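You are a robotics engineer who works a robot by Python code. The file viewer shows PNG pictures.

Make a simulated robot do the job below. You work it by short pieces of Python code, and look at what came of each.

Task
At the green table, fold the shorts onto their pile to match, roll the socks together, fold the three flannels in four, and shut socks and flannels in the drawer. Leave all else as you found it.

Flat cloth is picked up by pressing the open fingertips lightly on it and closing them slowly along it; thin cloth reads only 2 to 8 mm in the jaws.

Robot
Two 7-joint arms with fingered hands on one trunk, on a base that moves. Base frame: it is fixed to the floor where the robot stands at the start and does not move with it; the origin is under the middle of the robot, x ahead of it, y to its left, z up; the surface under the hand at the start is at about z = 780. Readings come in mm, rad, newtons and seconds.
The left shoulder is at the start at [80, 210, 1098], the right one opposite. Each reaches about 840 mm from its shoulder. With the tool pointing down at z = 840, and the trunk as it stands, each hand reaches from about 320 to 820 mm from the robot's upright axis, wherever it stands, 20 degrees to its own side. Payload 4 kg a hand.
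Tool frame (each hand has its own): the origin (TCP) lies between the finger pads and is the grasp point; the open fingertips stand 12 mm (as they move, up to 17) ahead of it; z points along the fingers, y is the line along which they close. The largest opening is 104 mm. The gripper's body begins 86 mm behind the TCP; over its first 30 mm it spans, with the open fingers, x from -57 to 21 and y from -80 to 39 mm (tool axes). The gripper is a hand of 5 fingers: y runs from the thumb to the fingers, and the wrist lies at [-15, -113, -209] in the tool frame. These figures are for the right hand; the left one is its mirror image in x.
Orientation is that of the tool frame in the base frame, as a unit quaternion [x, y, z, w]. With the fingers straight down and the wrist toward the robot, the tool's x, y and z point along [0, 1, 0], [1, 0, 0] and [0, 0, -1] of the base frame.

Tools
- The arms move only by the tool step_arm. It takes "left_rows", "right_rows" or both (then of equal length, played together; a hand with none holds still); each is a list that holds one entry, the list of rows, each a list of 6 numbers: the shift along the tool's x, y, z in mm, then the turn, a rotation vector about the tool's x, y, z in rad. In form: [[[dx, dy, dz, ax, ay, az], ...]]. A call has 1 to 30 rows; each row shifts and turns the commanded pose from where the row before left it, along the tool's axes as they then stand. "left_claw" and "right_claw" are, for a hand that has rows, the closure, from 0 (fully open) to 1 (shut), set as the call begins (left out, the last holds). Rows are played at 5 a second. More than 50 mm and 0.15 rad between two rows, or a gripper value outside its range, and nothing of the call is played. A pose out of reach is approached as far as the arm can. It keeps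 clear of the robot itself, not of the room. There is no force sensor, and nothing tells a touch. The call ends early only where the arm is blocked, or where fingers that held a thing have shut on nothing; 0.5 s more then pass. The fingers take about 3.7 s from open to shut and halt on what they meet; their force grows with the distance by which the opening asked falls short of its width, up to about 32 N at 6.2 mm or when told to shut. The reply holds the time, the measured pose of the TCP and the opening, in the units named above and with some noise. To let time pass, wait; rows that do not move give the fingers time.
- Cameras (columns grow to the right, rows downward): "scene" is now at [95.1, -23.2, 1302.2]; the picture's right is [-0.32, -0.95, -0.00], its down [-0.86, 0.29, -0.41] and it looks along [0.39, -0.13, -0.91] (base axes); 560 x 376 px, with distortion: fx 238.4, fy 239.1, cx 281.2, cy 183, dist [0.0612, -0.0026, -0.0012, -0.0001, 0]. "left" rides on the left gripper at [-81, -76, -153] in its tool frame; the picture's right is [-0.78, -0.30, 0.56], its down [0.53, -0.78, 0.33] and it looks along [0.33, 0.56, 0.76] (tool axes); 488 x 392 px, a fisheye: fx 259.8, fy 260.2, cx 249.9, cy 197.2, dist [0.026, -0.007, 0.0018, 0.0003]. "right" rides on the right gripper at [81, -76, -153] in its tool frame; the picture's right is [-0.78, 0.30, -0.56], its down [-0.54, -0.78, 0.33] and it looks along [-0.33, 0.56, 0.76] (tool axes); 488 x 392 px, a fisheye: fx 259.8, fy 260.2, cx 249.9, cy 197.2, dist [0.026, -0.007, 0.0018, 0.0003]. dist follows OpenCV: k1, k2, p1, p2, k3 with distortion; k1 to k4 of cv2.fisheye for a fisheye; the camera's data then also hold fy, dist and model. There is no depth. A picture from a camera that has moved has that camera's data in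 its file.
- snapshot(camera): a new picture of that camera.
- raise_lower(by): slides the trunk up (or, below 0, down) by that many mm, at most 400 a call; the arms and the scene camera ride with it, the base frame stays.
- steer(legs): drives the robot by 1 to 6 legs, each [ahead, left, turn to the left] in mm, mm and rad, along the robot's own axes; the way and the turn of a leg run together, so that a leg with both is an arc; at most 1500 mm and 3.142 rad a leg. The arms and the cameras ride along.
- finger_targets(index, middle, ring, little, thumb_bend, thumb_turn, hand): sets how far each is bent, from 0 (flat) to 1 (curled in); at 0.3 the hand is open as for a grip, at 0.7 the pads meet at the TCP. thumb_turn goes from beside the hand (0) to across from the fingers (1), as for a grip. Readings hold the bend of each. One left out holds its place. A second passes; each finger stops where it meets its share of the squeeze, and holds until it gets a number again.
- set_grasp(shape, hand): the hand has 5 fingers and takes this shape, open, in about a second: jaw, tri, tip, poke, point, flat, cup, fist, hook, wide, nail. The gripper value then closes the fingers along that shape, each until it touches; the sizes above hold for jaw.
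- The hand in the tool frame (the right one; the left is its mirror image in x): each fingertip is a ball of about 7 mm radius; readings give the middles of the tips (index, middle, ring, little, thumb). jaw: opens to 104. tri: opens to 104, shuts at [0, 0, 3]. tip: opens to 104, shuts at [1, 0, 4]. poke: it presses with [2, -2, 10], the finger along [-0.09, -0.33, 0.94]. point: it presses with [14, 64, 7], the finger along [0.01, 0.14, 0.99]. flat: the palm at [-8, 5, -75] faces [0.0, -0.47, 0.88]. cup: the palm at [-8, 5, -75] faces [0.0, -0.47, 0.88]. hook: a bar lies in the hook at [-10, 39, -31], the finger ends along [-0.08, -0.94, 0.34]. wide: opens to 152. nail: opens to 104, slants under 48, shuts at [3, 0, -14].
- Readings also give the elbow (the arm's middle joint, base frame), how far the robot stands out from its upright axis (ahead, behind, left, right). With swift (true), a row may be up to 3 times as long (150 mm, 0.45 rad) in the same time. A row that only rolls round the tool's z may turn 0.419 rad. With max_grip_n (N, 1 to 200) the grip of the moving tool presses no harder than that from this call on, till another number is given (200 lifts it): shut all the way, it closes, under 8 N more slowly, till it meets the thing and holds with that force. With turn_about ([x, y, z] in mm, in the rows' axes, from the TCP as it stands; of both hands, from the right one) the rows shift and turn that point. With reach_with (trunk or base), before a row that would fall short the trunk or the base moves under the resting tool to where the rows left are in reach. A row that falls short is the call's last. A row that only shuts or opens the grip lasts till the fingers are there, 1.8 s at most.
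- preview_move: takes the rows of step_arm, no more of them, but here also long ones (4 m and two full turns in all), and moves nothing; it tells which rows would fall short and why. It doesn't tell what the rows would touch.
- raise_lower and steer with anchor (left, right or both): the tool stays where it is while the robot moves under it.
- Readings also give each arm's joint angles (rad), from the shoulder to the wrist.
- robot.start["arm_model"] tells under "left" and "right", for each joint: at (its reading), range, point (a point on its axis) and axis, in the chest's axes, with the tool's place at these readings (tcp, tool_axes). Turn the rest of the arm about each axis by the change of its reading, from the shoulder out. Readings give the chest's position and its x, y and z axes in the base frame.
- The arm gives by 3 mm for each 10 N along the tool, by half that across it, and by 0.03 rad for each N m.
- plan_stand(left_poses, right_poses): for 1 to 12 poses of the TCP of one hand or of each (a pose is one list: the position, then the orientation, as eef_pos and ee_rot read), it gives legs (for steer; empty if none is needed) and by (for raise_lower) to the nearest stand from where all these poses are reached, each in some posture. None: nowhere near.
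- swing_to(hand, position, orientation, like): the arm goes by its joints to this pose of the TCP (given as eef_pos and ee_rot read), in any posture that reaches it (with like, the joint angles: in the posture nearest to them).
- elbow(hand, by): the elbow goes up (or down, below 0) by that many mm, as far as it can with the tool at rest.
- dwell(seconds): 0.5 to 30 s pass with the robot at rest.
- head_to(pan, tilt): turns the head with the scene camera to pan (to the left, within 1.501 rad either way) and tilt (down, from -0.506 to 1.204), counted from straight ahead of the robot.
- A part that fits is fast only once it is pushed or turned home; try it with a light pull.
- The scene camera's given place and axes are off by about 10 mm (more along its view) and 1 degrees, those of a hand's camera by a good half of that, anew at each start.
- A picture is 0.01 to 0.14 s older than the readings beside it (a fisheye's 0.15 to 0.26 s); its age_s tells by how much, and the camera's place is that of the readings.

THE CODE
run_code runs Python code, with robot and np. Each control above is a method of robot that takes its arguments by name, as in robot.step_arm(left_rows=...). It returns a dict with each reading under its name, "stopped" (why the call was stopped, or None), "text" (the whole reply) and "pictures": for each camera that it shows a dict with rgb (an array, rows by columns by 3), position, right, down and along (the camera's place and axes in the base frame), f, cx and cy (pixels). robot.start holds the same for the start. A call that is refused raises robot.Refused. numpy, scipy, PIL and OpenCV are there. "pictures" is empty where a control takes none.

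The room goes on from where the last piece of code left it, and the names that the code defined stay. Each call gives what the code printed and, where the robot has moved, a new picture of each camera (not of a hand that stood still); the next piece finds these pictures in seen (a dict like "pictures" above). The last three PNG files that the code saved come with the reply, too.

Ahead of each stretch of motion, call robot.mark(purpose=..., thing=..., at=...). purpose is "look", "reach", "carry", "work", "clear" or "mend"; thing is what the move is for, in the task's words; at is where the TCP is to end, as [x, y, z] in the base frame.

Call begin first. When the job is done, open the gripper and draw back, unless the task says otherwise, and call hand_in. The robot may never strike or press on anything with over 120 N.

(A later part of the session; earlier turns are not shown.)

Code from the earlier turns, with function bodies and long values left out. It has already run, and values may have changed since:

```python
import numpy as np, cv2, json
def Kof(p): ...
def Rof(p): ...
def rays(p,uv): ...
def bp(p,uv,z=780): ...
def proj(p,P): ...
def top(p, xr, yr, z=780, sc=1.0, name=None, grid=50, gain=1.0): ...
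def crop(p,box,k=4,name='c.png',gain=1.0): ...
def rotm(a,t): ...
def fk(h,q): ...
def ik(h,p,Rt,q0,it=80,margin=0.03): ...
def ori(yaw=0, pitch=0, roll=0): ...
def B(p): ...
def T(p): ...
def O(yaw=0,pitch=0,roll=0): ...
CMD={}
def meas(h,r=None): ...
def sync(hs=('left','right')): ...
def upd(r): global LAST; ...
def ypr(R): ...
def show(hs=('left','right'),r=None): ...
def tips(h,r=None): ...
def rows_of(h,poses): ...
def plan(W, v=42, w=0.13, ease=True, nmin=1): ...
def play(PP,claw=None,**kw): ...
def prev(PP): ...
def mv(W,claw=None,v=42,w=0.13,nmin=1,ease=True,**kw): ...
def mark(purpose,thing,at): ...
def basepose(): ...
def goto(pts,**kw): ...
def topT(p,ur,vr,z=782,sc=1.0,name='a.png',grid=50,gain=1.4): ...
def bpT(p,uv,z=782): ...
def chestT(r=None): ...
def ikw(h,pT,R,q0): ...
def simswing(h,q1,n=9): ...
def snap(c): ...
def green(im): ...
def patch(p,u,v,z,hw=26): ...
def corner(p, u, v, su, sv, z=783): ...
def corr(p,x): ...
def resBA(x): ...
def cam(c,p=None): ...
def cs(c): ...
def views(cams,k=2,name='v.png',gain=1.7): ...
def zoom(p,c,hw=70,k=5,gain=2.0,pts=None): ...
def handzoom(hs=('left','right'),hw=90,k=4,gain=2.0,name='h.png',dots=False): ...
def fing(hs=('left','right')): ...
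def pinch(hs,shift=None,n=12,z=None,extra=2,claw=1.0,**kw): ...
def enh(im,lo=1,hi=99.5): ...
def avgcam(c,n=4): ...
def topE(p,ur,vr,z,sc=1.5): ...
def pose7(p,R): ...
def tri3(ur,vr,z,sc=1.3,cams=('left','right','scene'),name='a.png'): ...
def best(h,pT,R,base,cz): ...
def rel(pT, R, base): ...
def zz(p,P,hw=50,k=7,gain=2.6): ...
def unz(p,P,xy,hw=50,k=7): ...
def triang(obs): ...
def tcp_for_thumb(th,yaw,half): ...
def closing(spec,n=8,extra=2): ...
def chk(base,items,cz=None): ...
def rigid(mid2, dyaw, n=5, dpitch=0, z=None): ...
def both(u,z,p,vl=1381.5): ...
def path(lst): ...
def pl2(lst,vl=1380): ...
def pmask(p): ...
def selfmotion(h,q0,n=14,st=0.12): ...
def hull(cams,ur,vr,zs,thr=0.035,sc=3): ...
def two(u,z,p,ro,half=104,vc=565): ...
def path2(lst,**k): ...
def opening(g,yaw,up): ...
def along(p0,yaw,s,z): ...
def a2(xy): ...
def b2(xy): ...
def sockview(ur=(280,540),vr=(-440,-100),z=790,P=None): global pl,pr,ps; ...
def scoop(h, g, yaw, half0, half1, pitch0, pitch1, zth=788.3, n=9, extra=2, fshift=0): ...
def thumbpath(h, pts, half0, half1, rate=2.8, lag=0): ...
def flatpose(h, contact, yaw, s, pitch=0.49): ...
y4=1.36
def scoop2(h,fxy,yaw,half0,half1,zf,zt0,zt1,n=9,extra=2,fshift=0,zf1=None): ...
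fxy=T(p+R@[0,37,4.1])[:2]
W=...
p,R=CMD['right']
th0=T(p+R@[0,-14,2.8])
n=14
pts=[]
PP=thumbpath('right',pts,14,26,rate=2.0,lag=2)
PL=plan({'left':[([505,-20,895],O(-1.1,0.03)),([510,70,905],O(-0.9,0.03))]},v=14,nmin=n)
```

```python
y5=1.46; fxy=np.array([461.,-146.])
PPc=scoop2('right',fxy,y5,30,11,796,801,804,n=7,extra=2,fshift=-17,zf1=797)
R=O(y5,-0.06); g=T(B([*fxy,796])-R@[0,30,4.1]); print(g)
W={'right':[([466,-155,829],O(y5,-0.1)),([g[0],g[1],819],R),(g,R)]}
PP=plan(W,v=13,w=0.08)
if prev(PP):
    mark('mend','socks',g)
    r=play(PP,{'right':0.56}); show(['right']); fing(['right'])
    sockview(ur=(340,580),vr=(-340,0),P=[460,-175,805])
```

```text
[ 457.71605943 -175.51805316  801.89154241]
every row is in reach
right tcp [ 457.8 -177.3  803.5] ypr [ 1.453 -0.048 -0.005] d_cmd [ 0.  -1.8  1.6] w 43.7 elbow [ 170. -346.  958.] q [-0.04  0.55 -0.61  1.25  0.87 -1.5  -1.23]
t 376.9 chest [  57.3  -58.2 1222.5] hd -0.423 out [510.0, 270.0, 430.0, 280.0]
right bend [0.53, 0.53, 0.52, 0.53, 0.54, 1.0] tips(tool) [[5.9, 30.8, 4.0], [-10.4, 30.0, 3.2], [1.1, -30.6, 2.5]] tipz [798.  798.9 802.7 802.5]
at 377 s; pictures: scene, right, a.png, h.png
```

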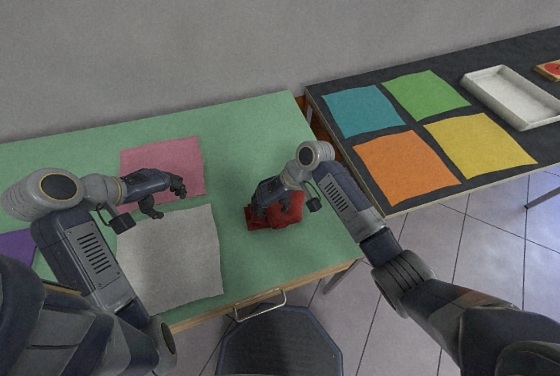

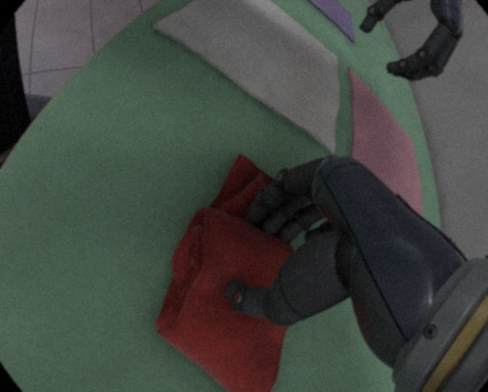

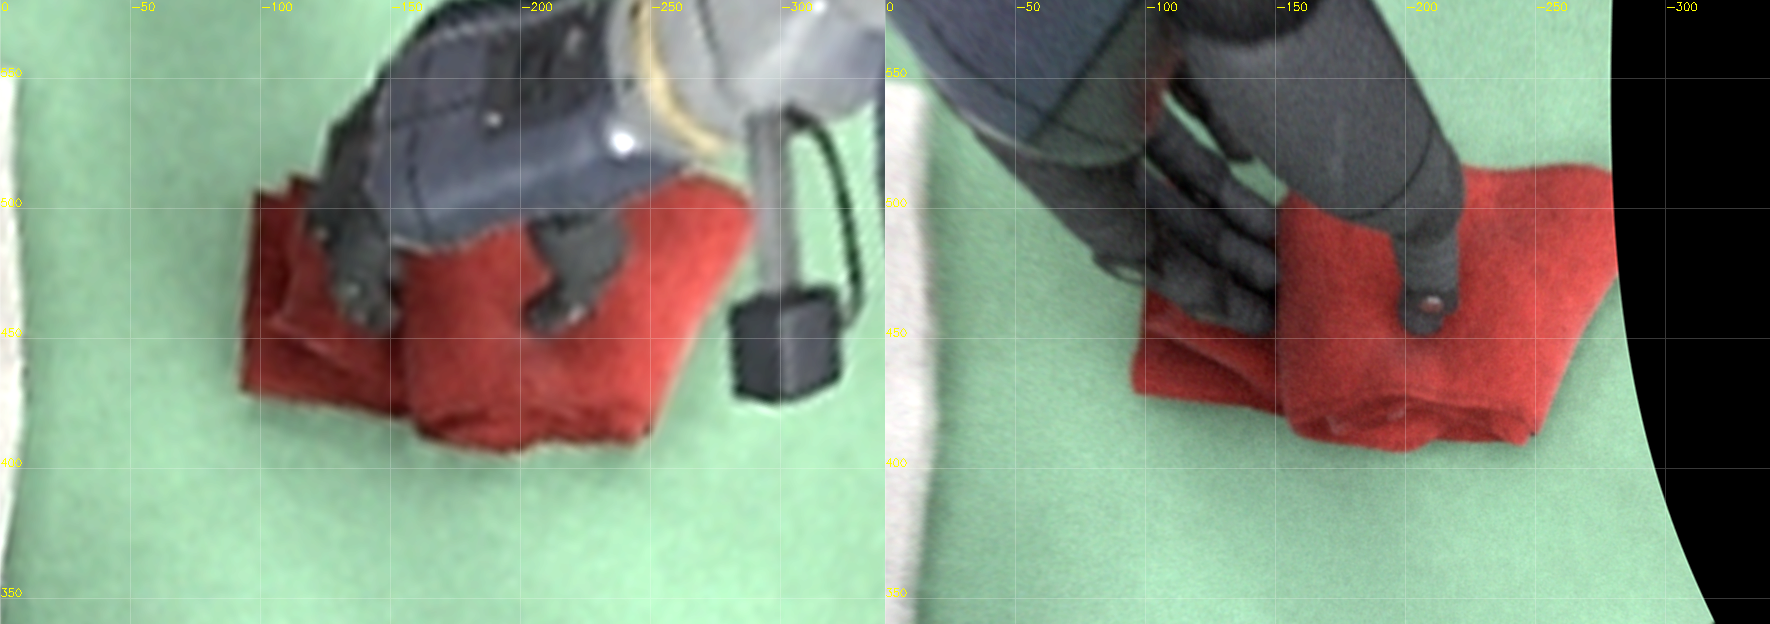

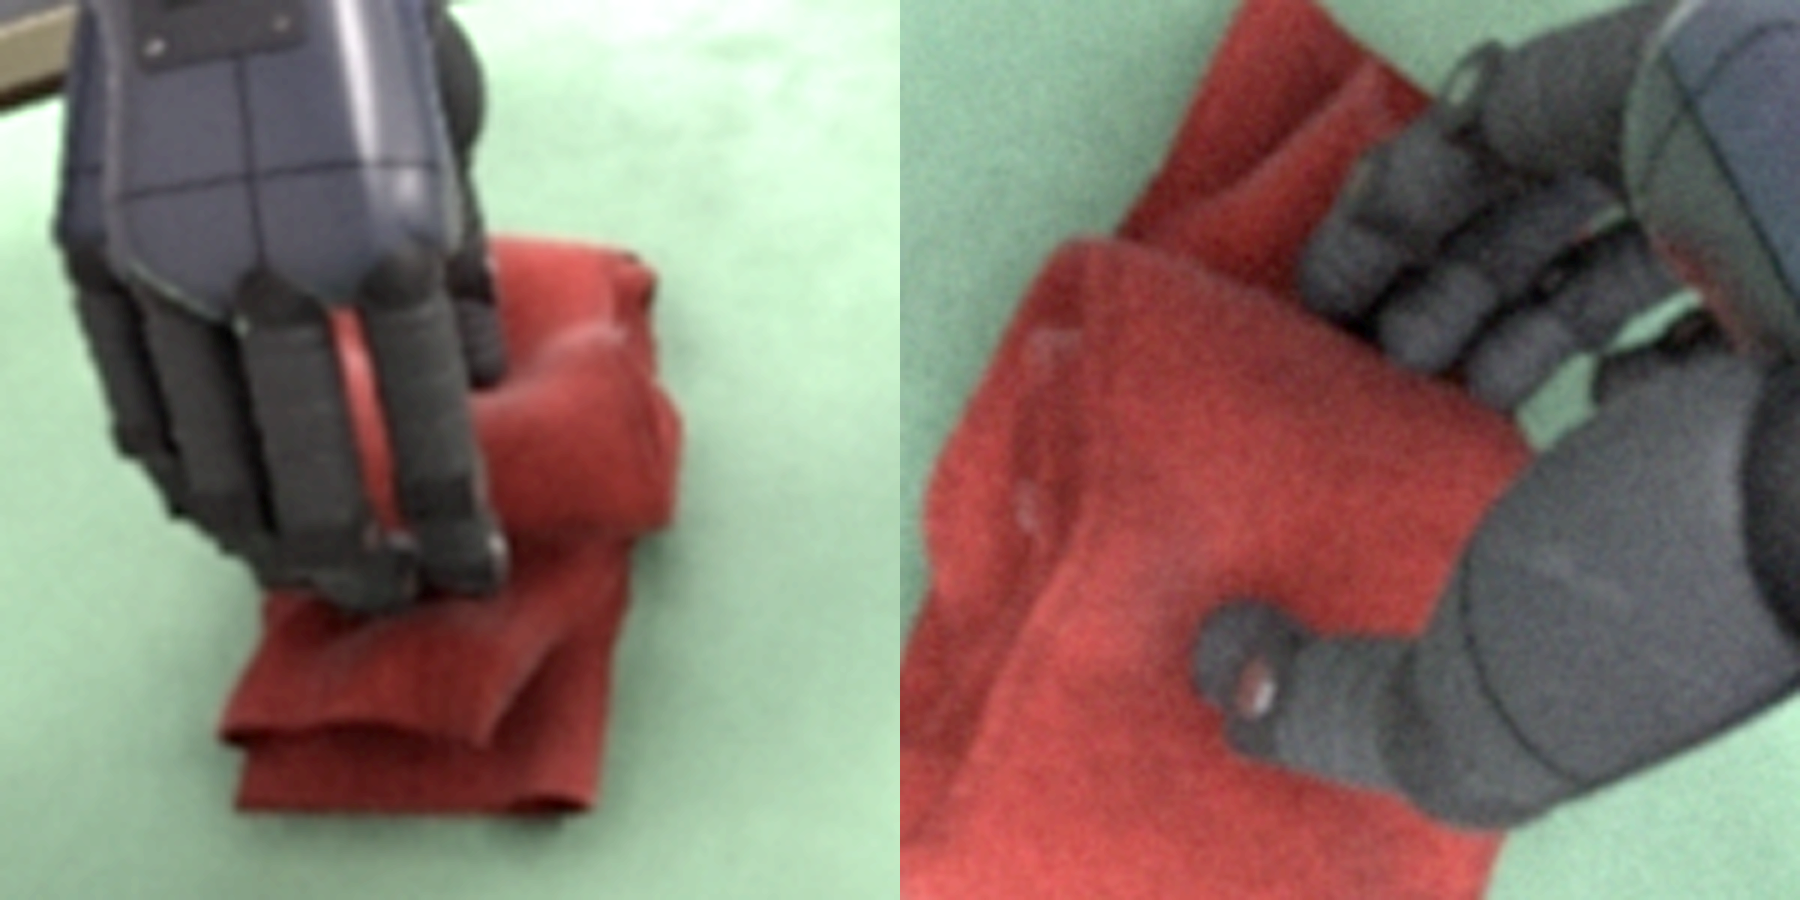

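```python
sync(['right']); show(['right'])
PPc=scoop2('right',[461.,-147.5],y5,30,11,796,801,804,n=7,extra=2,fshift=-19,zf1=797)
if prev(PPc):
    mark('mend','socks',T(PPc['right'][-1][0]))
    r=play(PPc,{'right':0.97}); show(['right']); fing(['right'])
    sockview(ur=(340,580),vr=(-340,0),P=[460,-175,805])
```

```text
right tcp [ 457.8 -177.3  803.5] ypr [ 1.453 -0.048 -0.005] d_cmd [0. 0. 0.] w 43.7 elbow [ 170. -346.  958.] q [-0.04  0.55 -0.61  1.25  0.87 -1.5  -1.23]
t 376.9 chest [  57.3  -58.2 1222.5] hd -0.423 out [510.0, 270.0, 430.0, 280.0]
every row is in reach
right tcp [ 458.  -176.2  803.7] ypr [ 1.463 -0.254  0.002] d_cmd [ 0.1 -0.3 -0.1] w 2.3 elbow [ 192. -342.  969.] q [-0.12  0.62 -0.69  1.24  0.73 -1.55 -1.09]
t 379.5 chest [  57.4  -58.1 1222.5] hd -0.423 out [500.0, 270.0, 430.0, 280.0]
right bend [0.68, 0.7, 0.71, 0.71, 0.67, 1.0] tips(tool) [[5.7, 8.8, 4.3], [-10.9, 9.3, 4.2], [-0.1, -11.2, 2.6]] tipz [797.3 797.3 801.6 804. ]
at 380 s; pictures: scene, right, a.png, h.png
```

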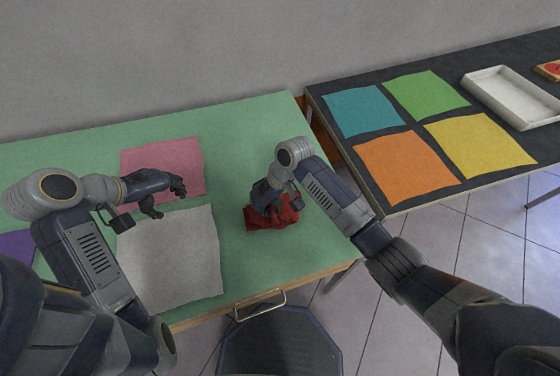

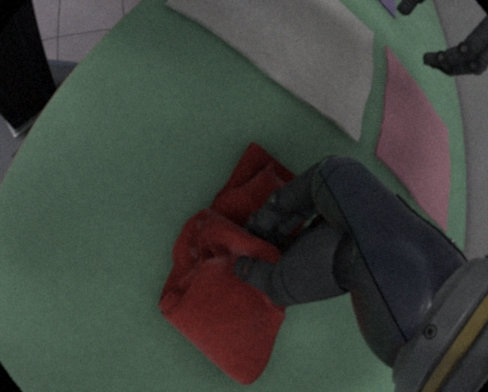

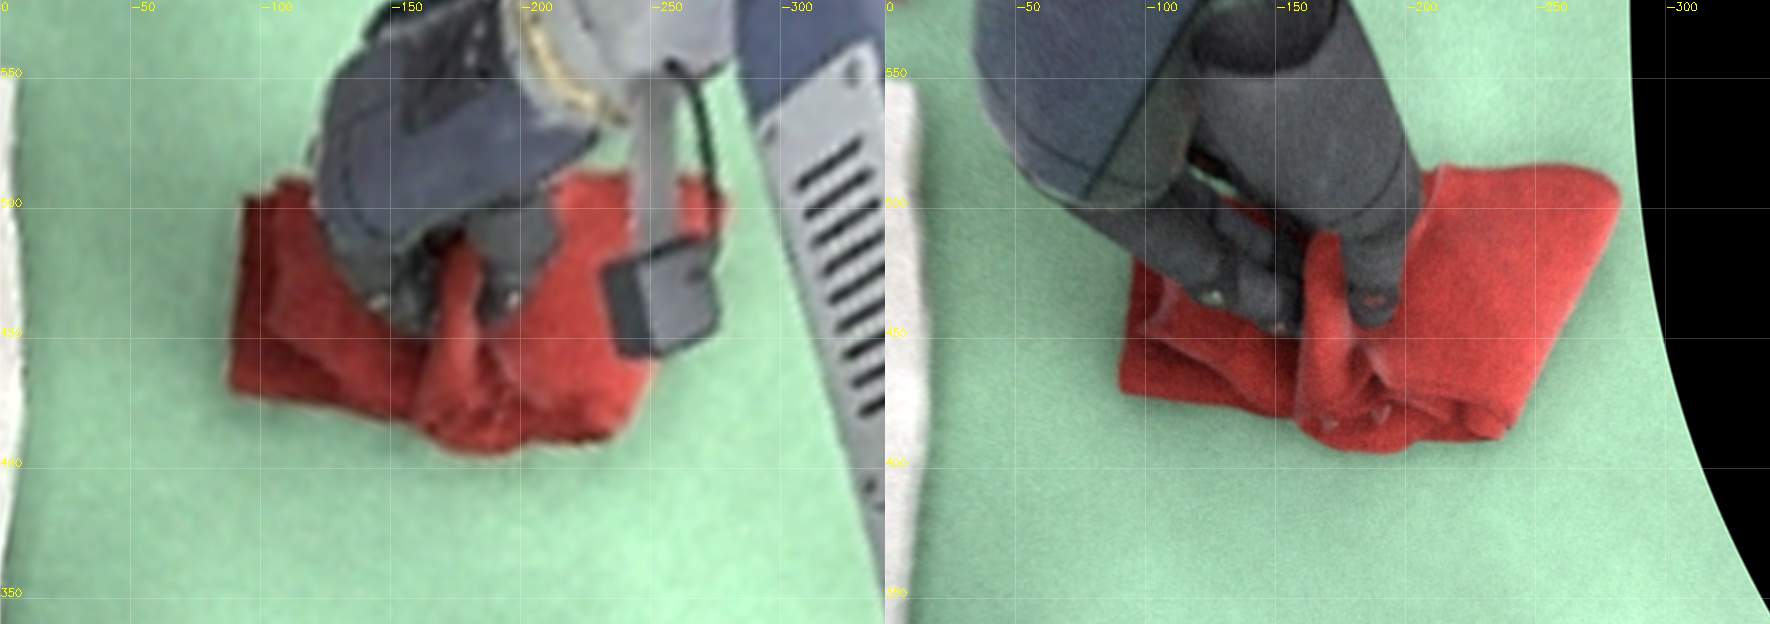

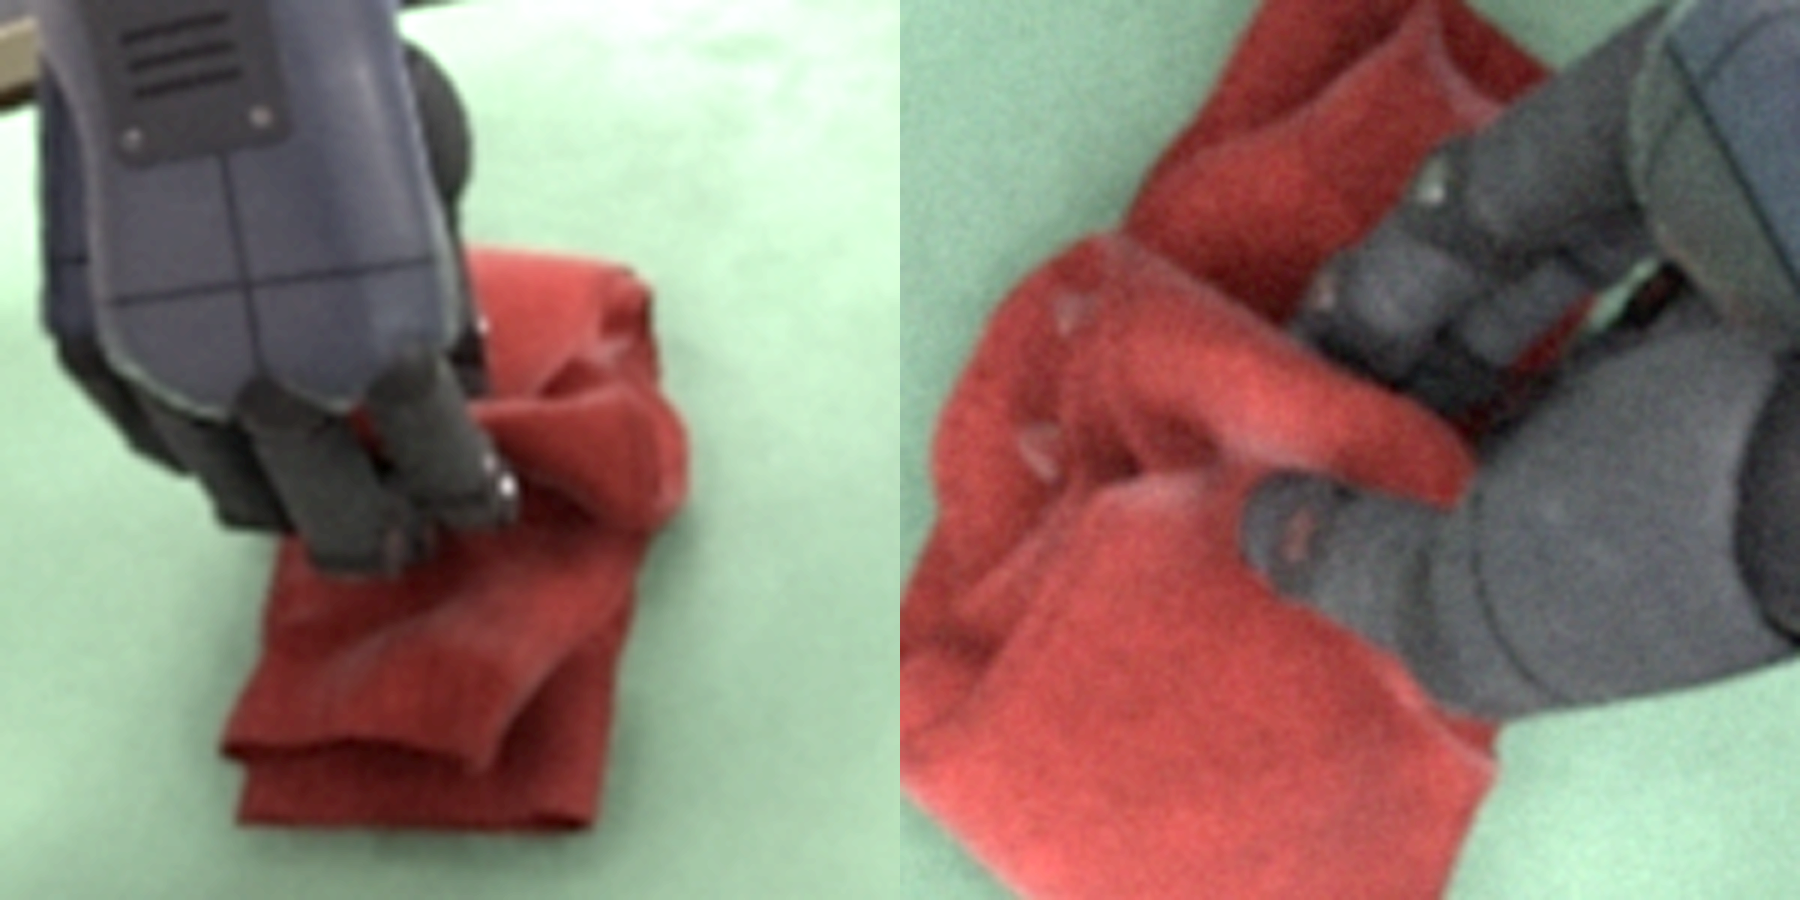

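```python
W={'right':[([457,-184,822],O(1.44,-0.2)),([452,-222,848],O(1.33,-0.1)),([442,-275,858],O(1.18,0.0))]}
PP=plan(W,v=15,w=0.08)
if prev(PP):
    mark('mend','socks',T(PP['right'][-1][0]))
    r=play(PP); show(['right']); fing(['right'])
    sockview(ur=(340,580),vr=(-400,-60),P=[450,-260,815])
```

```text
every row is in reach
right tcp [ 441.7 -276.1  856.7] ypr [1.185 0.003 0.003] d_cmd [-0.3 -1.1 -1.3] w 0.5 elbow [ 135. -366.  948.] q [ 0.22  0.49 -0.52  1.49  0.87 -1.67 -1.14]
t 382.4 chest [  57.3  -58.5 1221.7] hd -0.423 out [510.0, 270.0, 430.0, 310.0]
right bend [0.68, 0.7, 0.71, 0.72, 0.7, 1.0] tips(tool) [[5.5, 8.1, 4.7], [-11.4, 7.5, 3.6], [0.5, -13.9, 4.0]] tipz [852.  853.1 855.7 852.7]
at 382 s; pictures: scene, right, a.png, h.png
```

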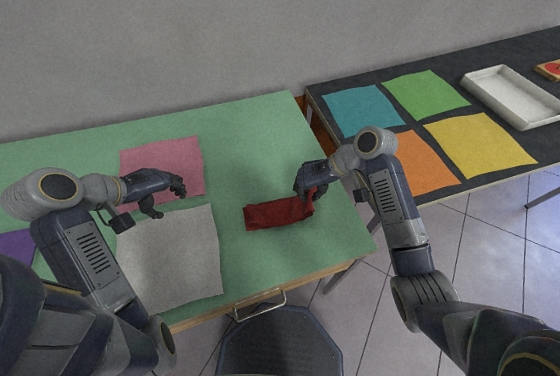

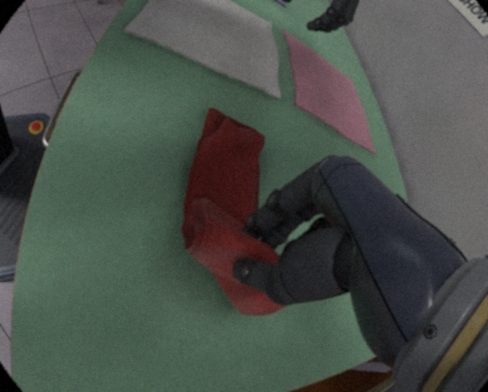

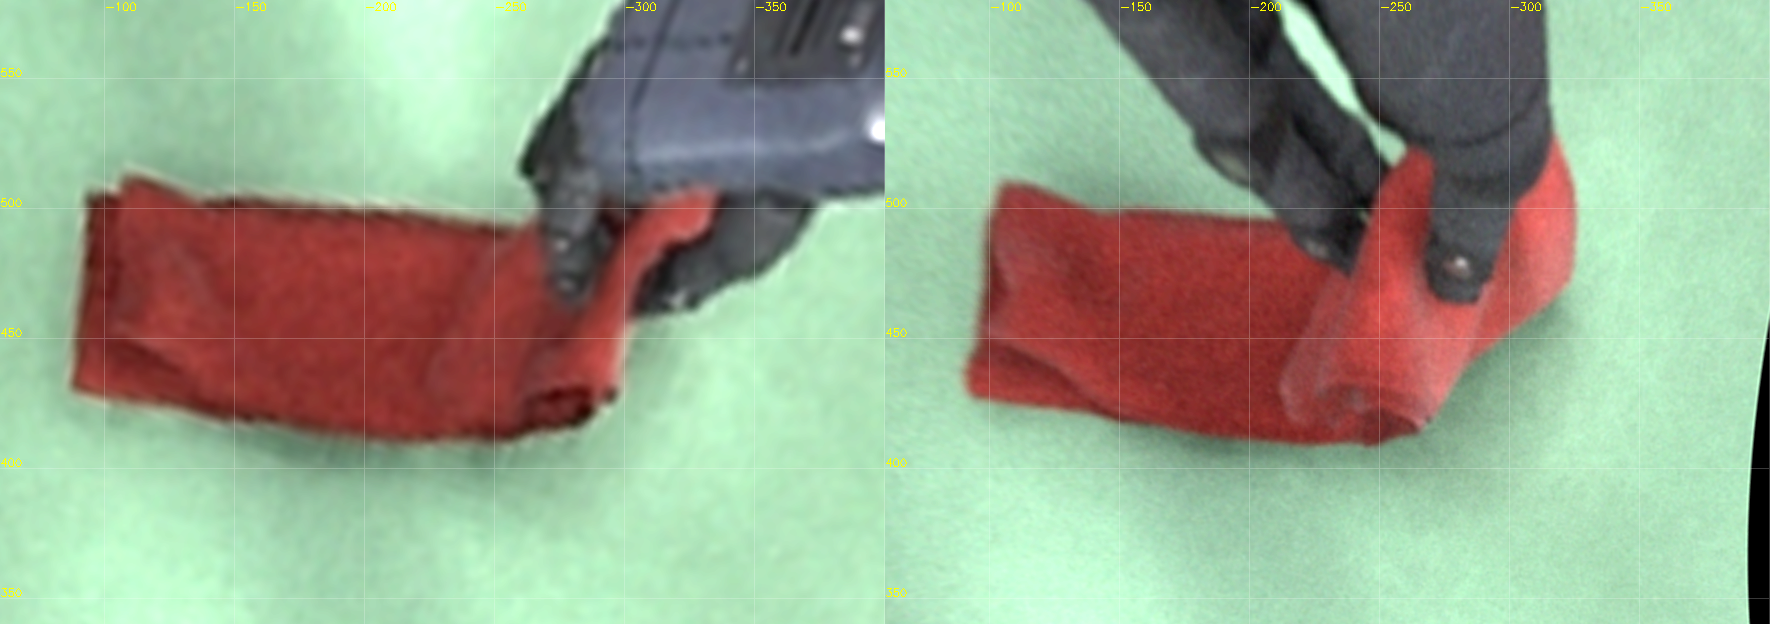

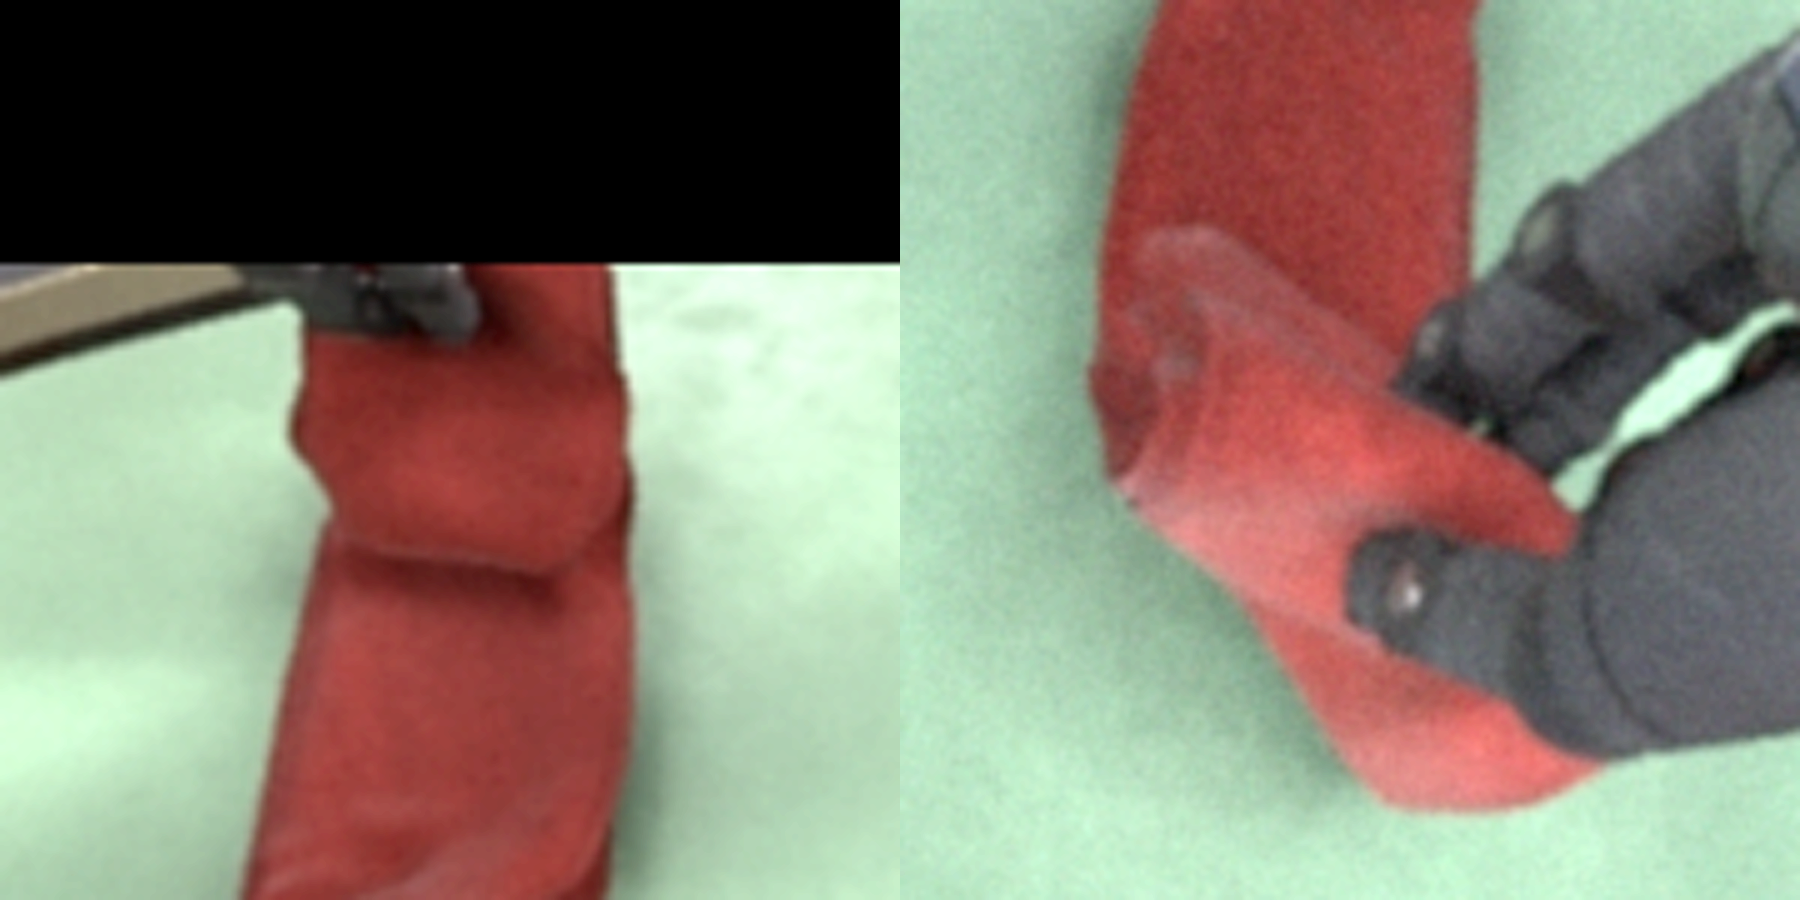

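```python
W={'right':[([441,-283,857],O(1.18,-0.4)),([442,-287,846],O(1.19,-0.72)),([447,-279,826],O(1.21,-0.76)),([451,-270,813],O(1.23,-0.66))]}
PP=plan(W,v=10,w=0.11)
if prev(PP):
    mark('work','socks',T(PP['right'][-1][0]))
    r=play(PP); show(['right']); fing(['right'])
    sockview(ur=(340,580),vr=(-400,-60),P=[450,-260,805])
```

```text
every row is in reach
right tcp [ 451.3 -270.   812.5] ypr [ 1.232 -0.659  0.002] d_cmd [ 0.3  0.  -0.5] w 0.0 elbow [ 208. -357.  983.] q [-0.08  0.7  -0.78  1.21  0.46 -1.74 -0.85]
t 385.1 chest [  57.5  -58.3 1221.7] hd -0.423 out [510.0, 270.0, 430.0, 280.0]
right bend [0.69, 0.7, 0.71, 0.72, 0.7, 1.0] tips(tool) [[6.1, 7.7, 3.7], [-12.2, 7.2, 4.4], [0.5, -13.9, 4.0]] tipz [804.9 804.6 810.9 817.8]
at 385 s; pictures: scene, right, a.png, h.png
```

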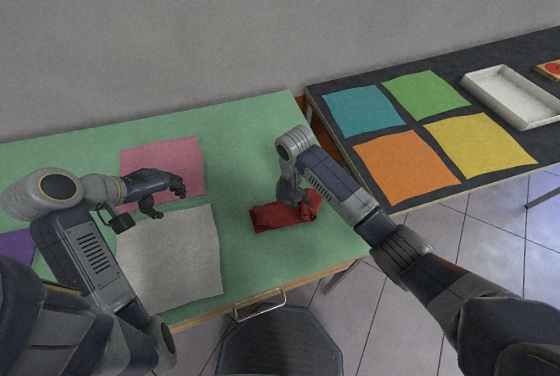

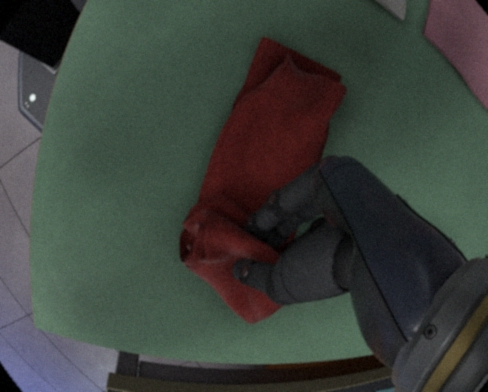

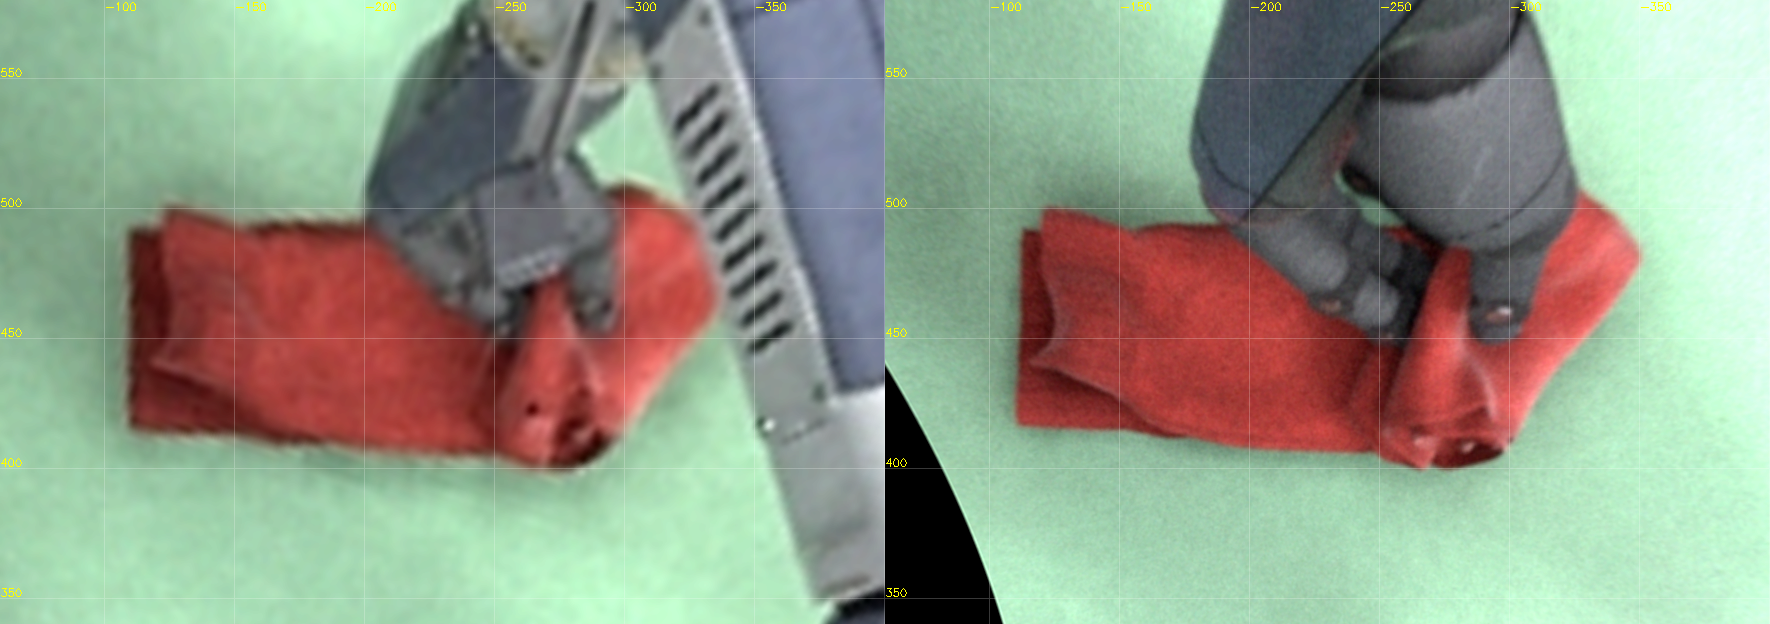

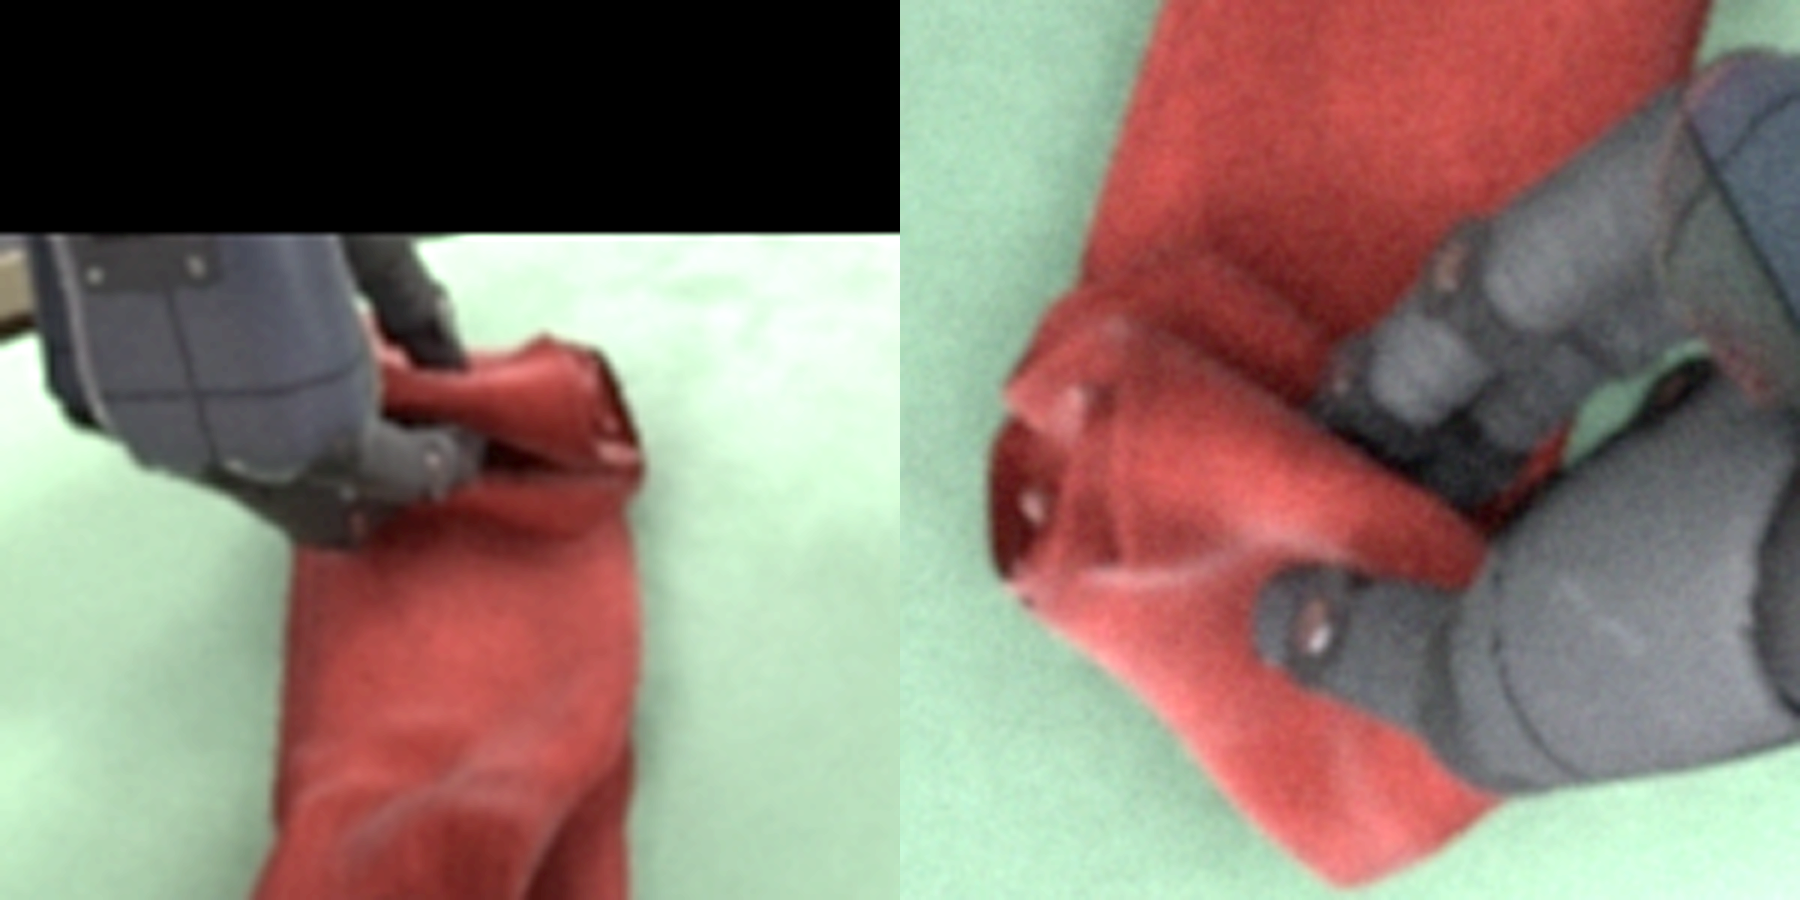

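```python
p,R=CMD['right']; th0=T(p+R@[0,-14,2.8]); print(th0)
n=10; pts=[]
for i in range(n):
    s=(i+1)/n; e=s*s*(3-2*s)*0.5+0.5*s
    pts.append((np.array(along(th0,1.3,14*e,np.interp(e,[0,0.4,1],[th0[2],818,809]))),1.23+0.1*e,np.interp(e,[0,0.3,1],[-0.66,-0.42,-0.02])))
PP=thumbpath('right',pts,13,32,rate=2.6,lag=1)
print([int(T(p+R@[0,min(32,13+2.6*i),4])[2]) for i,(p,R) in enumerate(PP['right'])])
if prev(PP):
    mark('work','socks',T(PP['right'][-1][0]))
    r=play(PP,{'right':0.52}); show(['right']); fing(['right'])
    sockview(ur=(340,580),vr=(-400,-60),P=[450,-260,800])
```

```text
[ 446.7295721  -282.04181979  819.37165768]
[803, 801, 801, 801, 801, 801, 802, 803, 805, 806]
every row is in reach
right tcp [ 458.6 -237.9  809.8] ypr [ 1.332e+00 -1.600e-02 -1.000e-03] d_cmd [ 0.4 -0.5 -1.4] w 49.9 elbow [ 153. -359.  953.] q [ 0.11  0.52 -0.56  1.29  0.88 -1.55 -1.26]
t 387.4 chest [  57.4  -58.6 1221.7] hd -0.423 out [530.0, 270.0, 430.0, 300.0]
right bend [0.5, 0.51, 0.51, 0.51, 0.51, 1.0] tips(tool) [[6.1, 31.4, 3.6], [-10.8, 31.8, 4.3], [0.7, -32.2, 3.1]] tipz [805.7 805.  809.7 807.2]
at 387 s; pictures: scene, right, a.png, h.png
```

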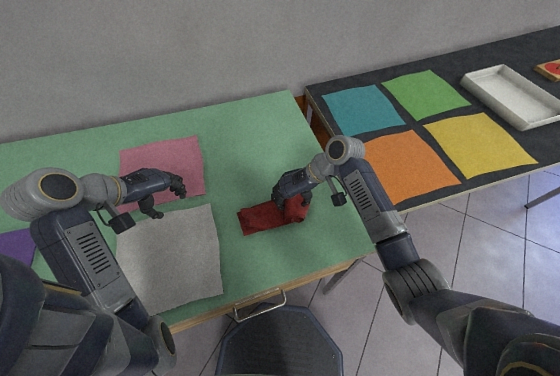

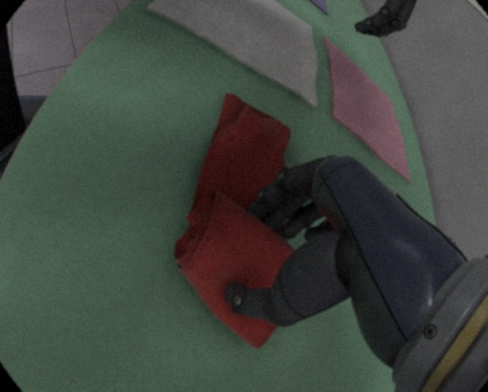

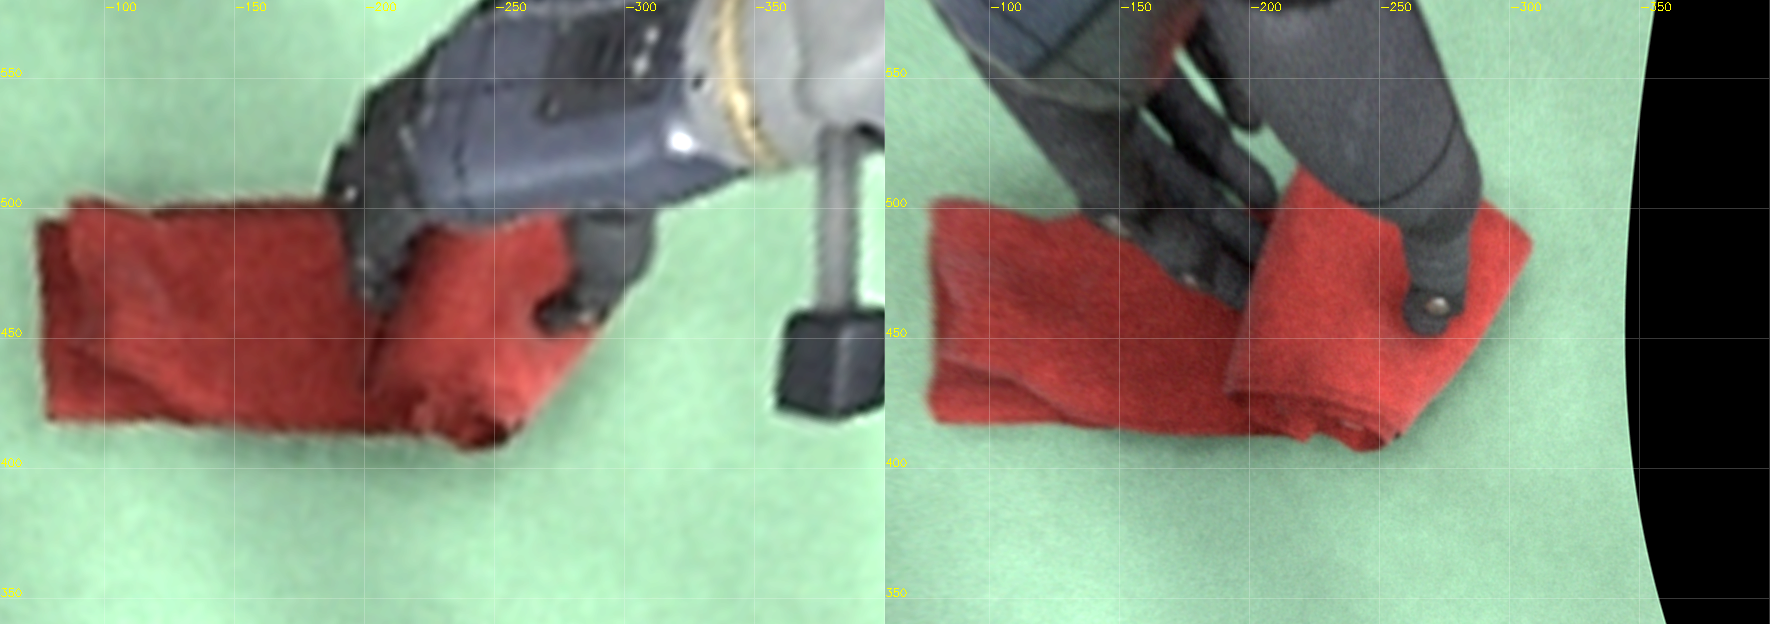

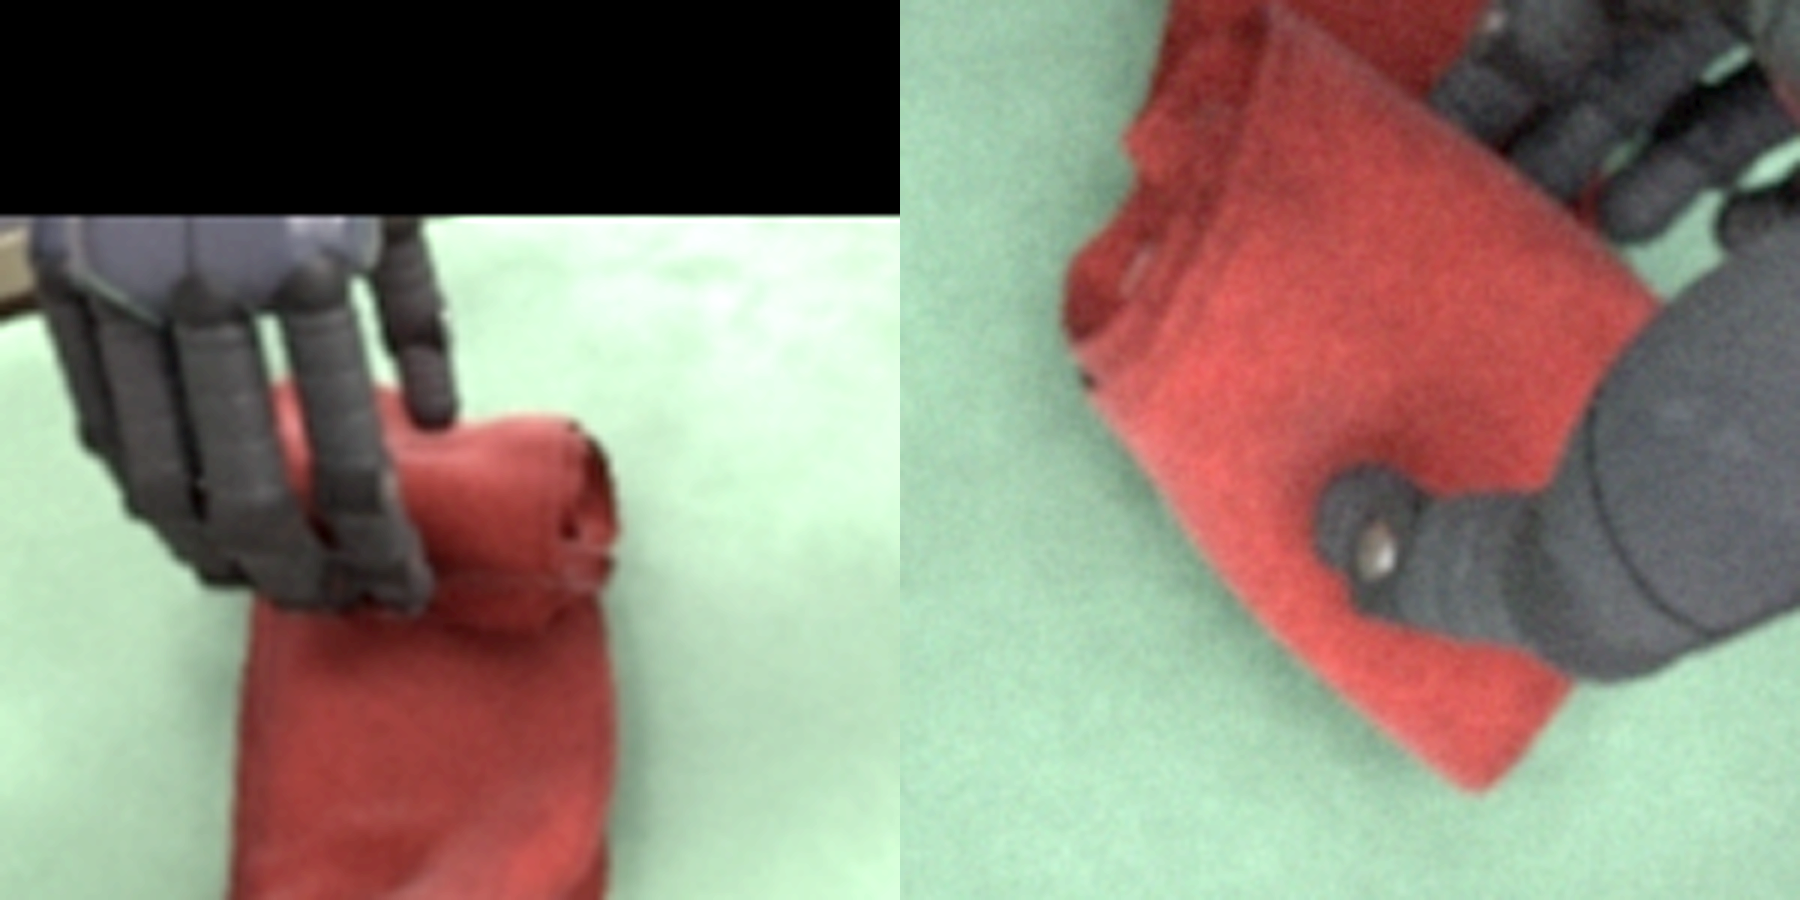

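```python
y6=1.12; R=O(y6,0.24); g=T(B([438,-293,788.8])-R@[0,-31,2.8]); print(g,T(B(g)+R@[0,31,4.1]))
W={'right':[([460,-236,824],O(1.3,0.03)),([455,-255,836],O(1.18,0.14)),([g[0]-1,g[1]-2,824],O(y6,0.22)),(g,R)]}
PP=plan(W,v=13,w=0.08)
if prev(PP):
    mark('reach','socks',g)
    r=play(PP,{'right':0.54}); show(['right']); fing(['right'])
    sockview(ur=(340,580),vr=(-380,-40),P=[455,-245,800])
```

```text
[ 450.82906604 -266.49572351  798.88852775] [ 464.37271583 -238.51514897  802.27482347]
every row is in reach
right tcp [ 450.6 -267.3  799.3] ypr [1.12  0.245 0.003] d_cmd [-0.2 -0.8  0.4] w 47.3 elbow [ 104. -343.  934.] q [ 0.26  0.36 -0.43  1.32  1.02 -1.47 -1.4 ]
t 389.3 chest [  57.   -58.5 1221.8] hd -0.423 out [510.0, 270.0, 430.0, 300.0]
right bend [0.52, 0.52, 0.52, 0.51, 0.52, 1.0] tips(tool) [[5.8, 31.0, 4.2], [-11.3, 31.1, 4.1], [0.0, -32.1, 3.1]] tipz [802.7 802.8 806.  788.5]
at 389 s; pictures: scene, right, a.png, h.png
```

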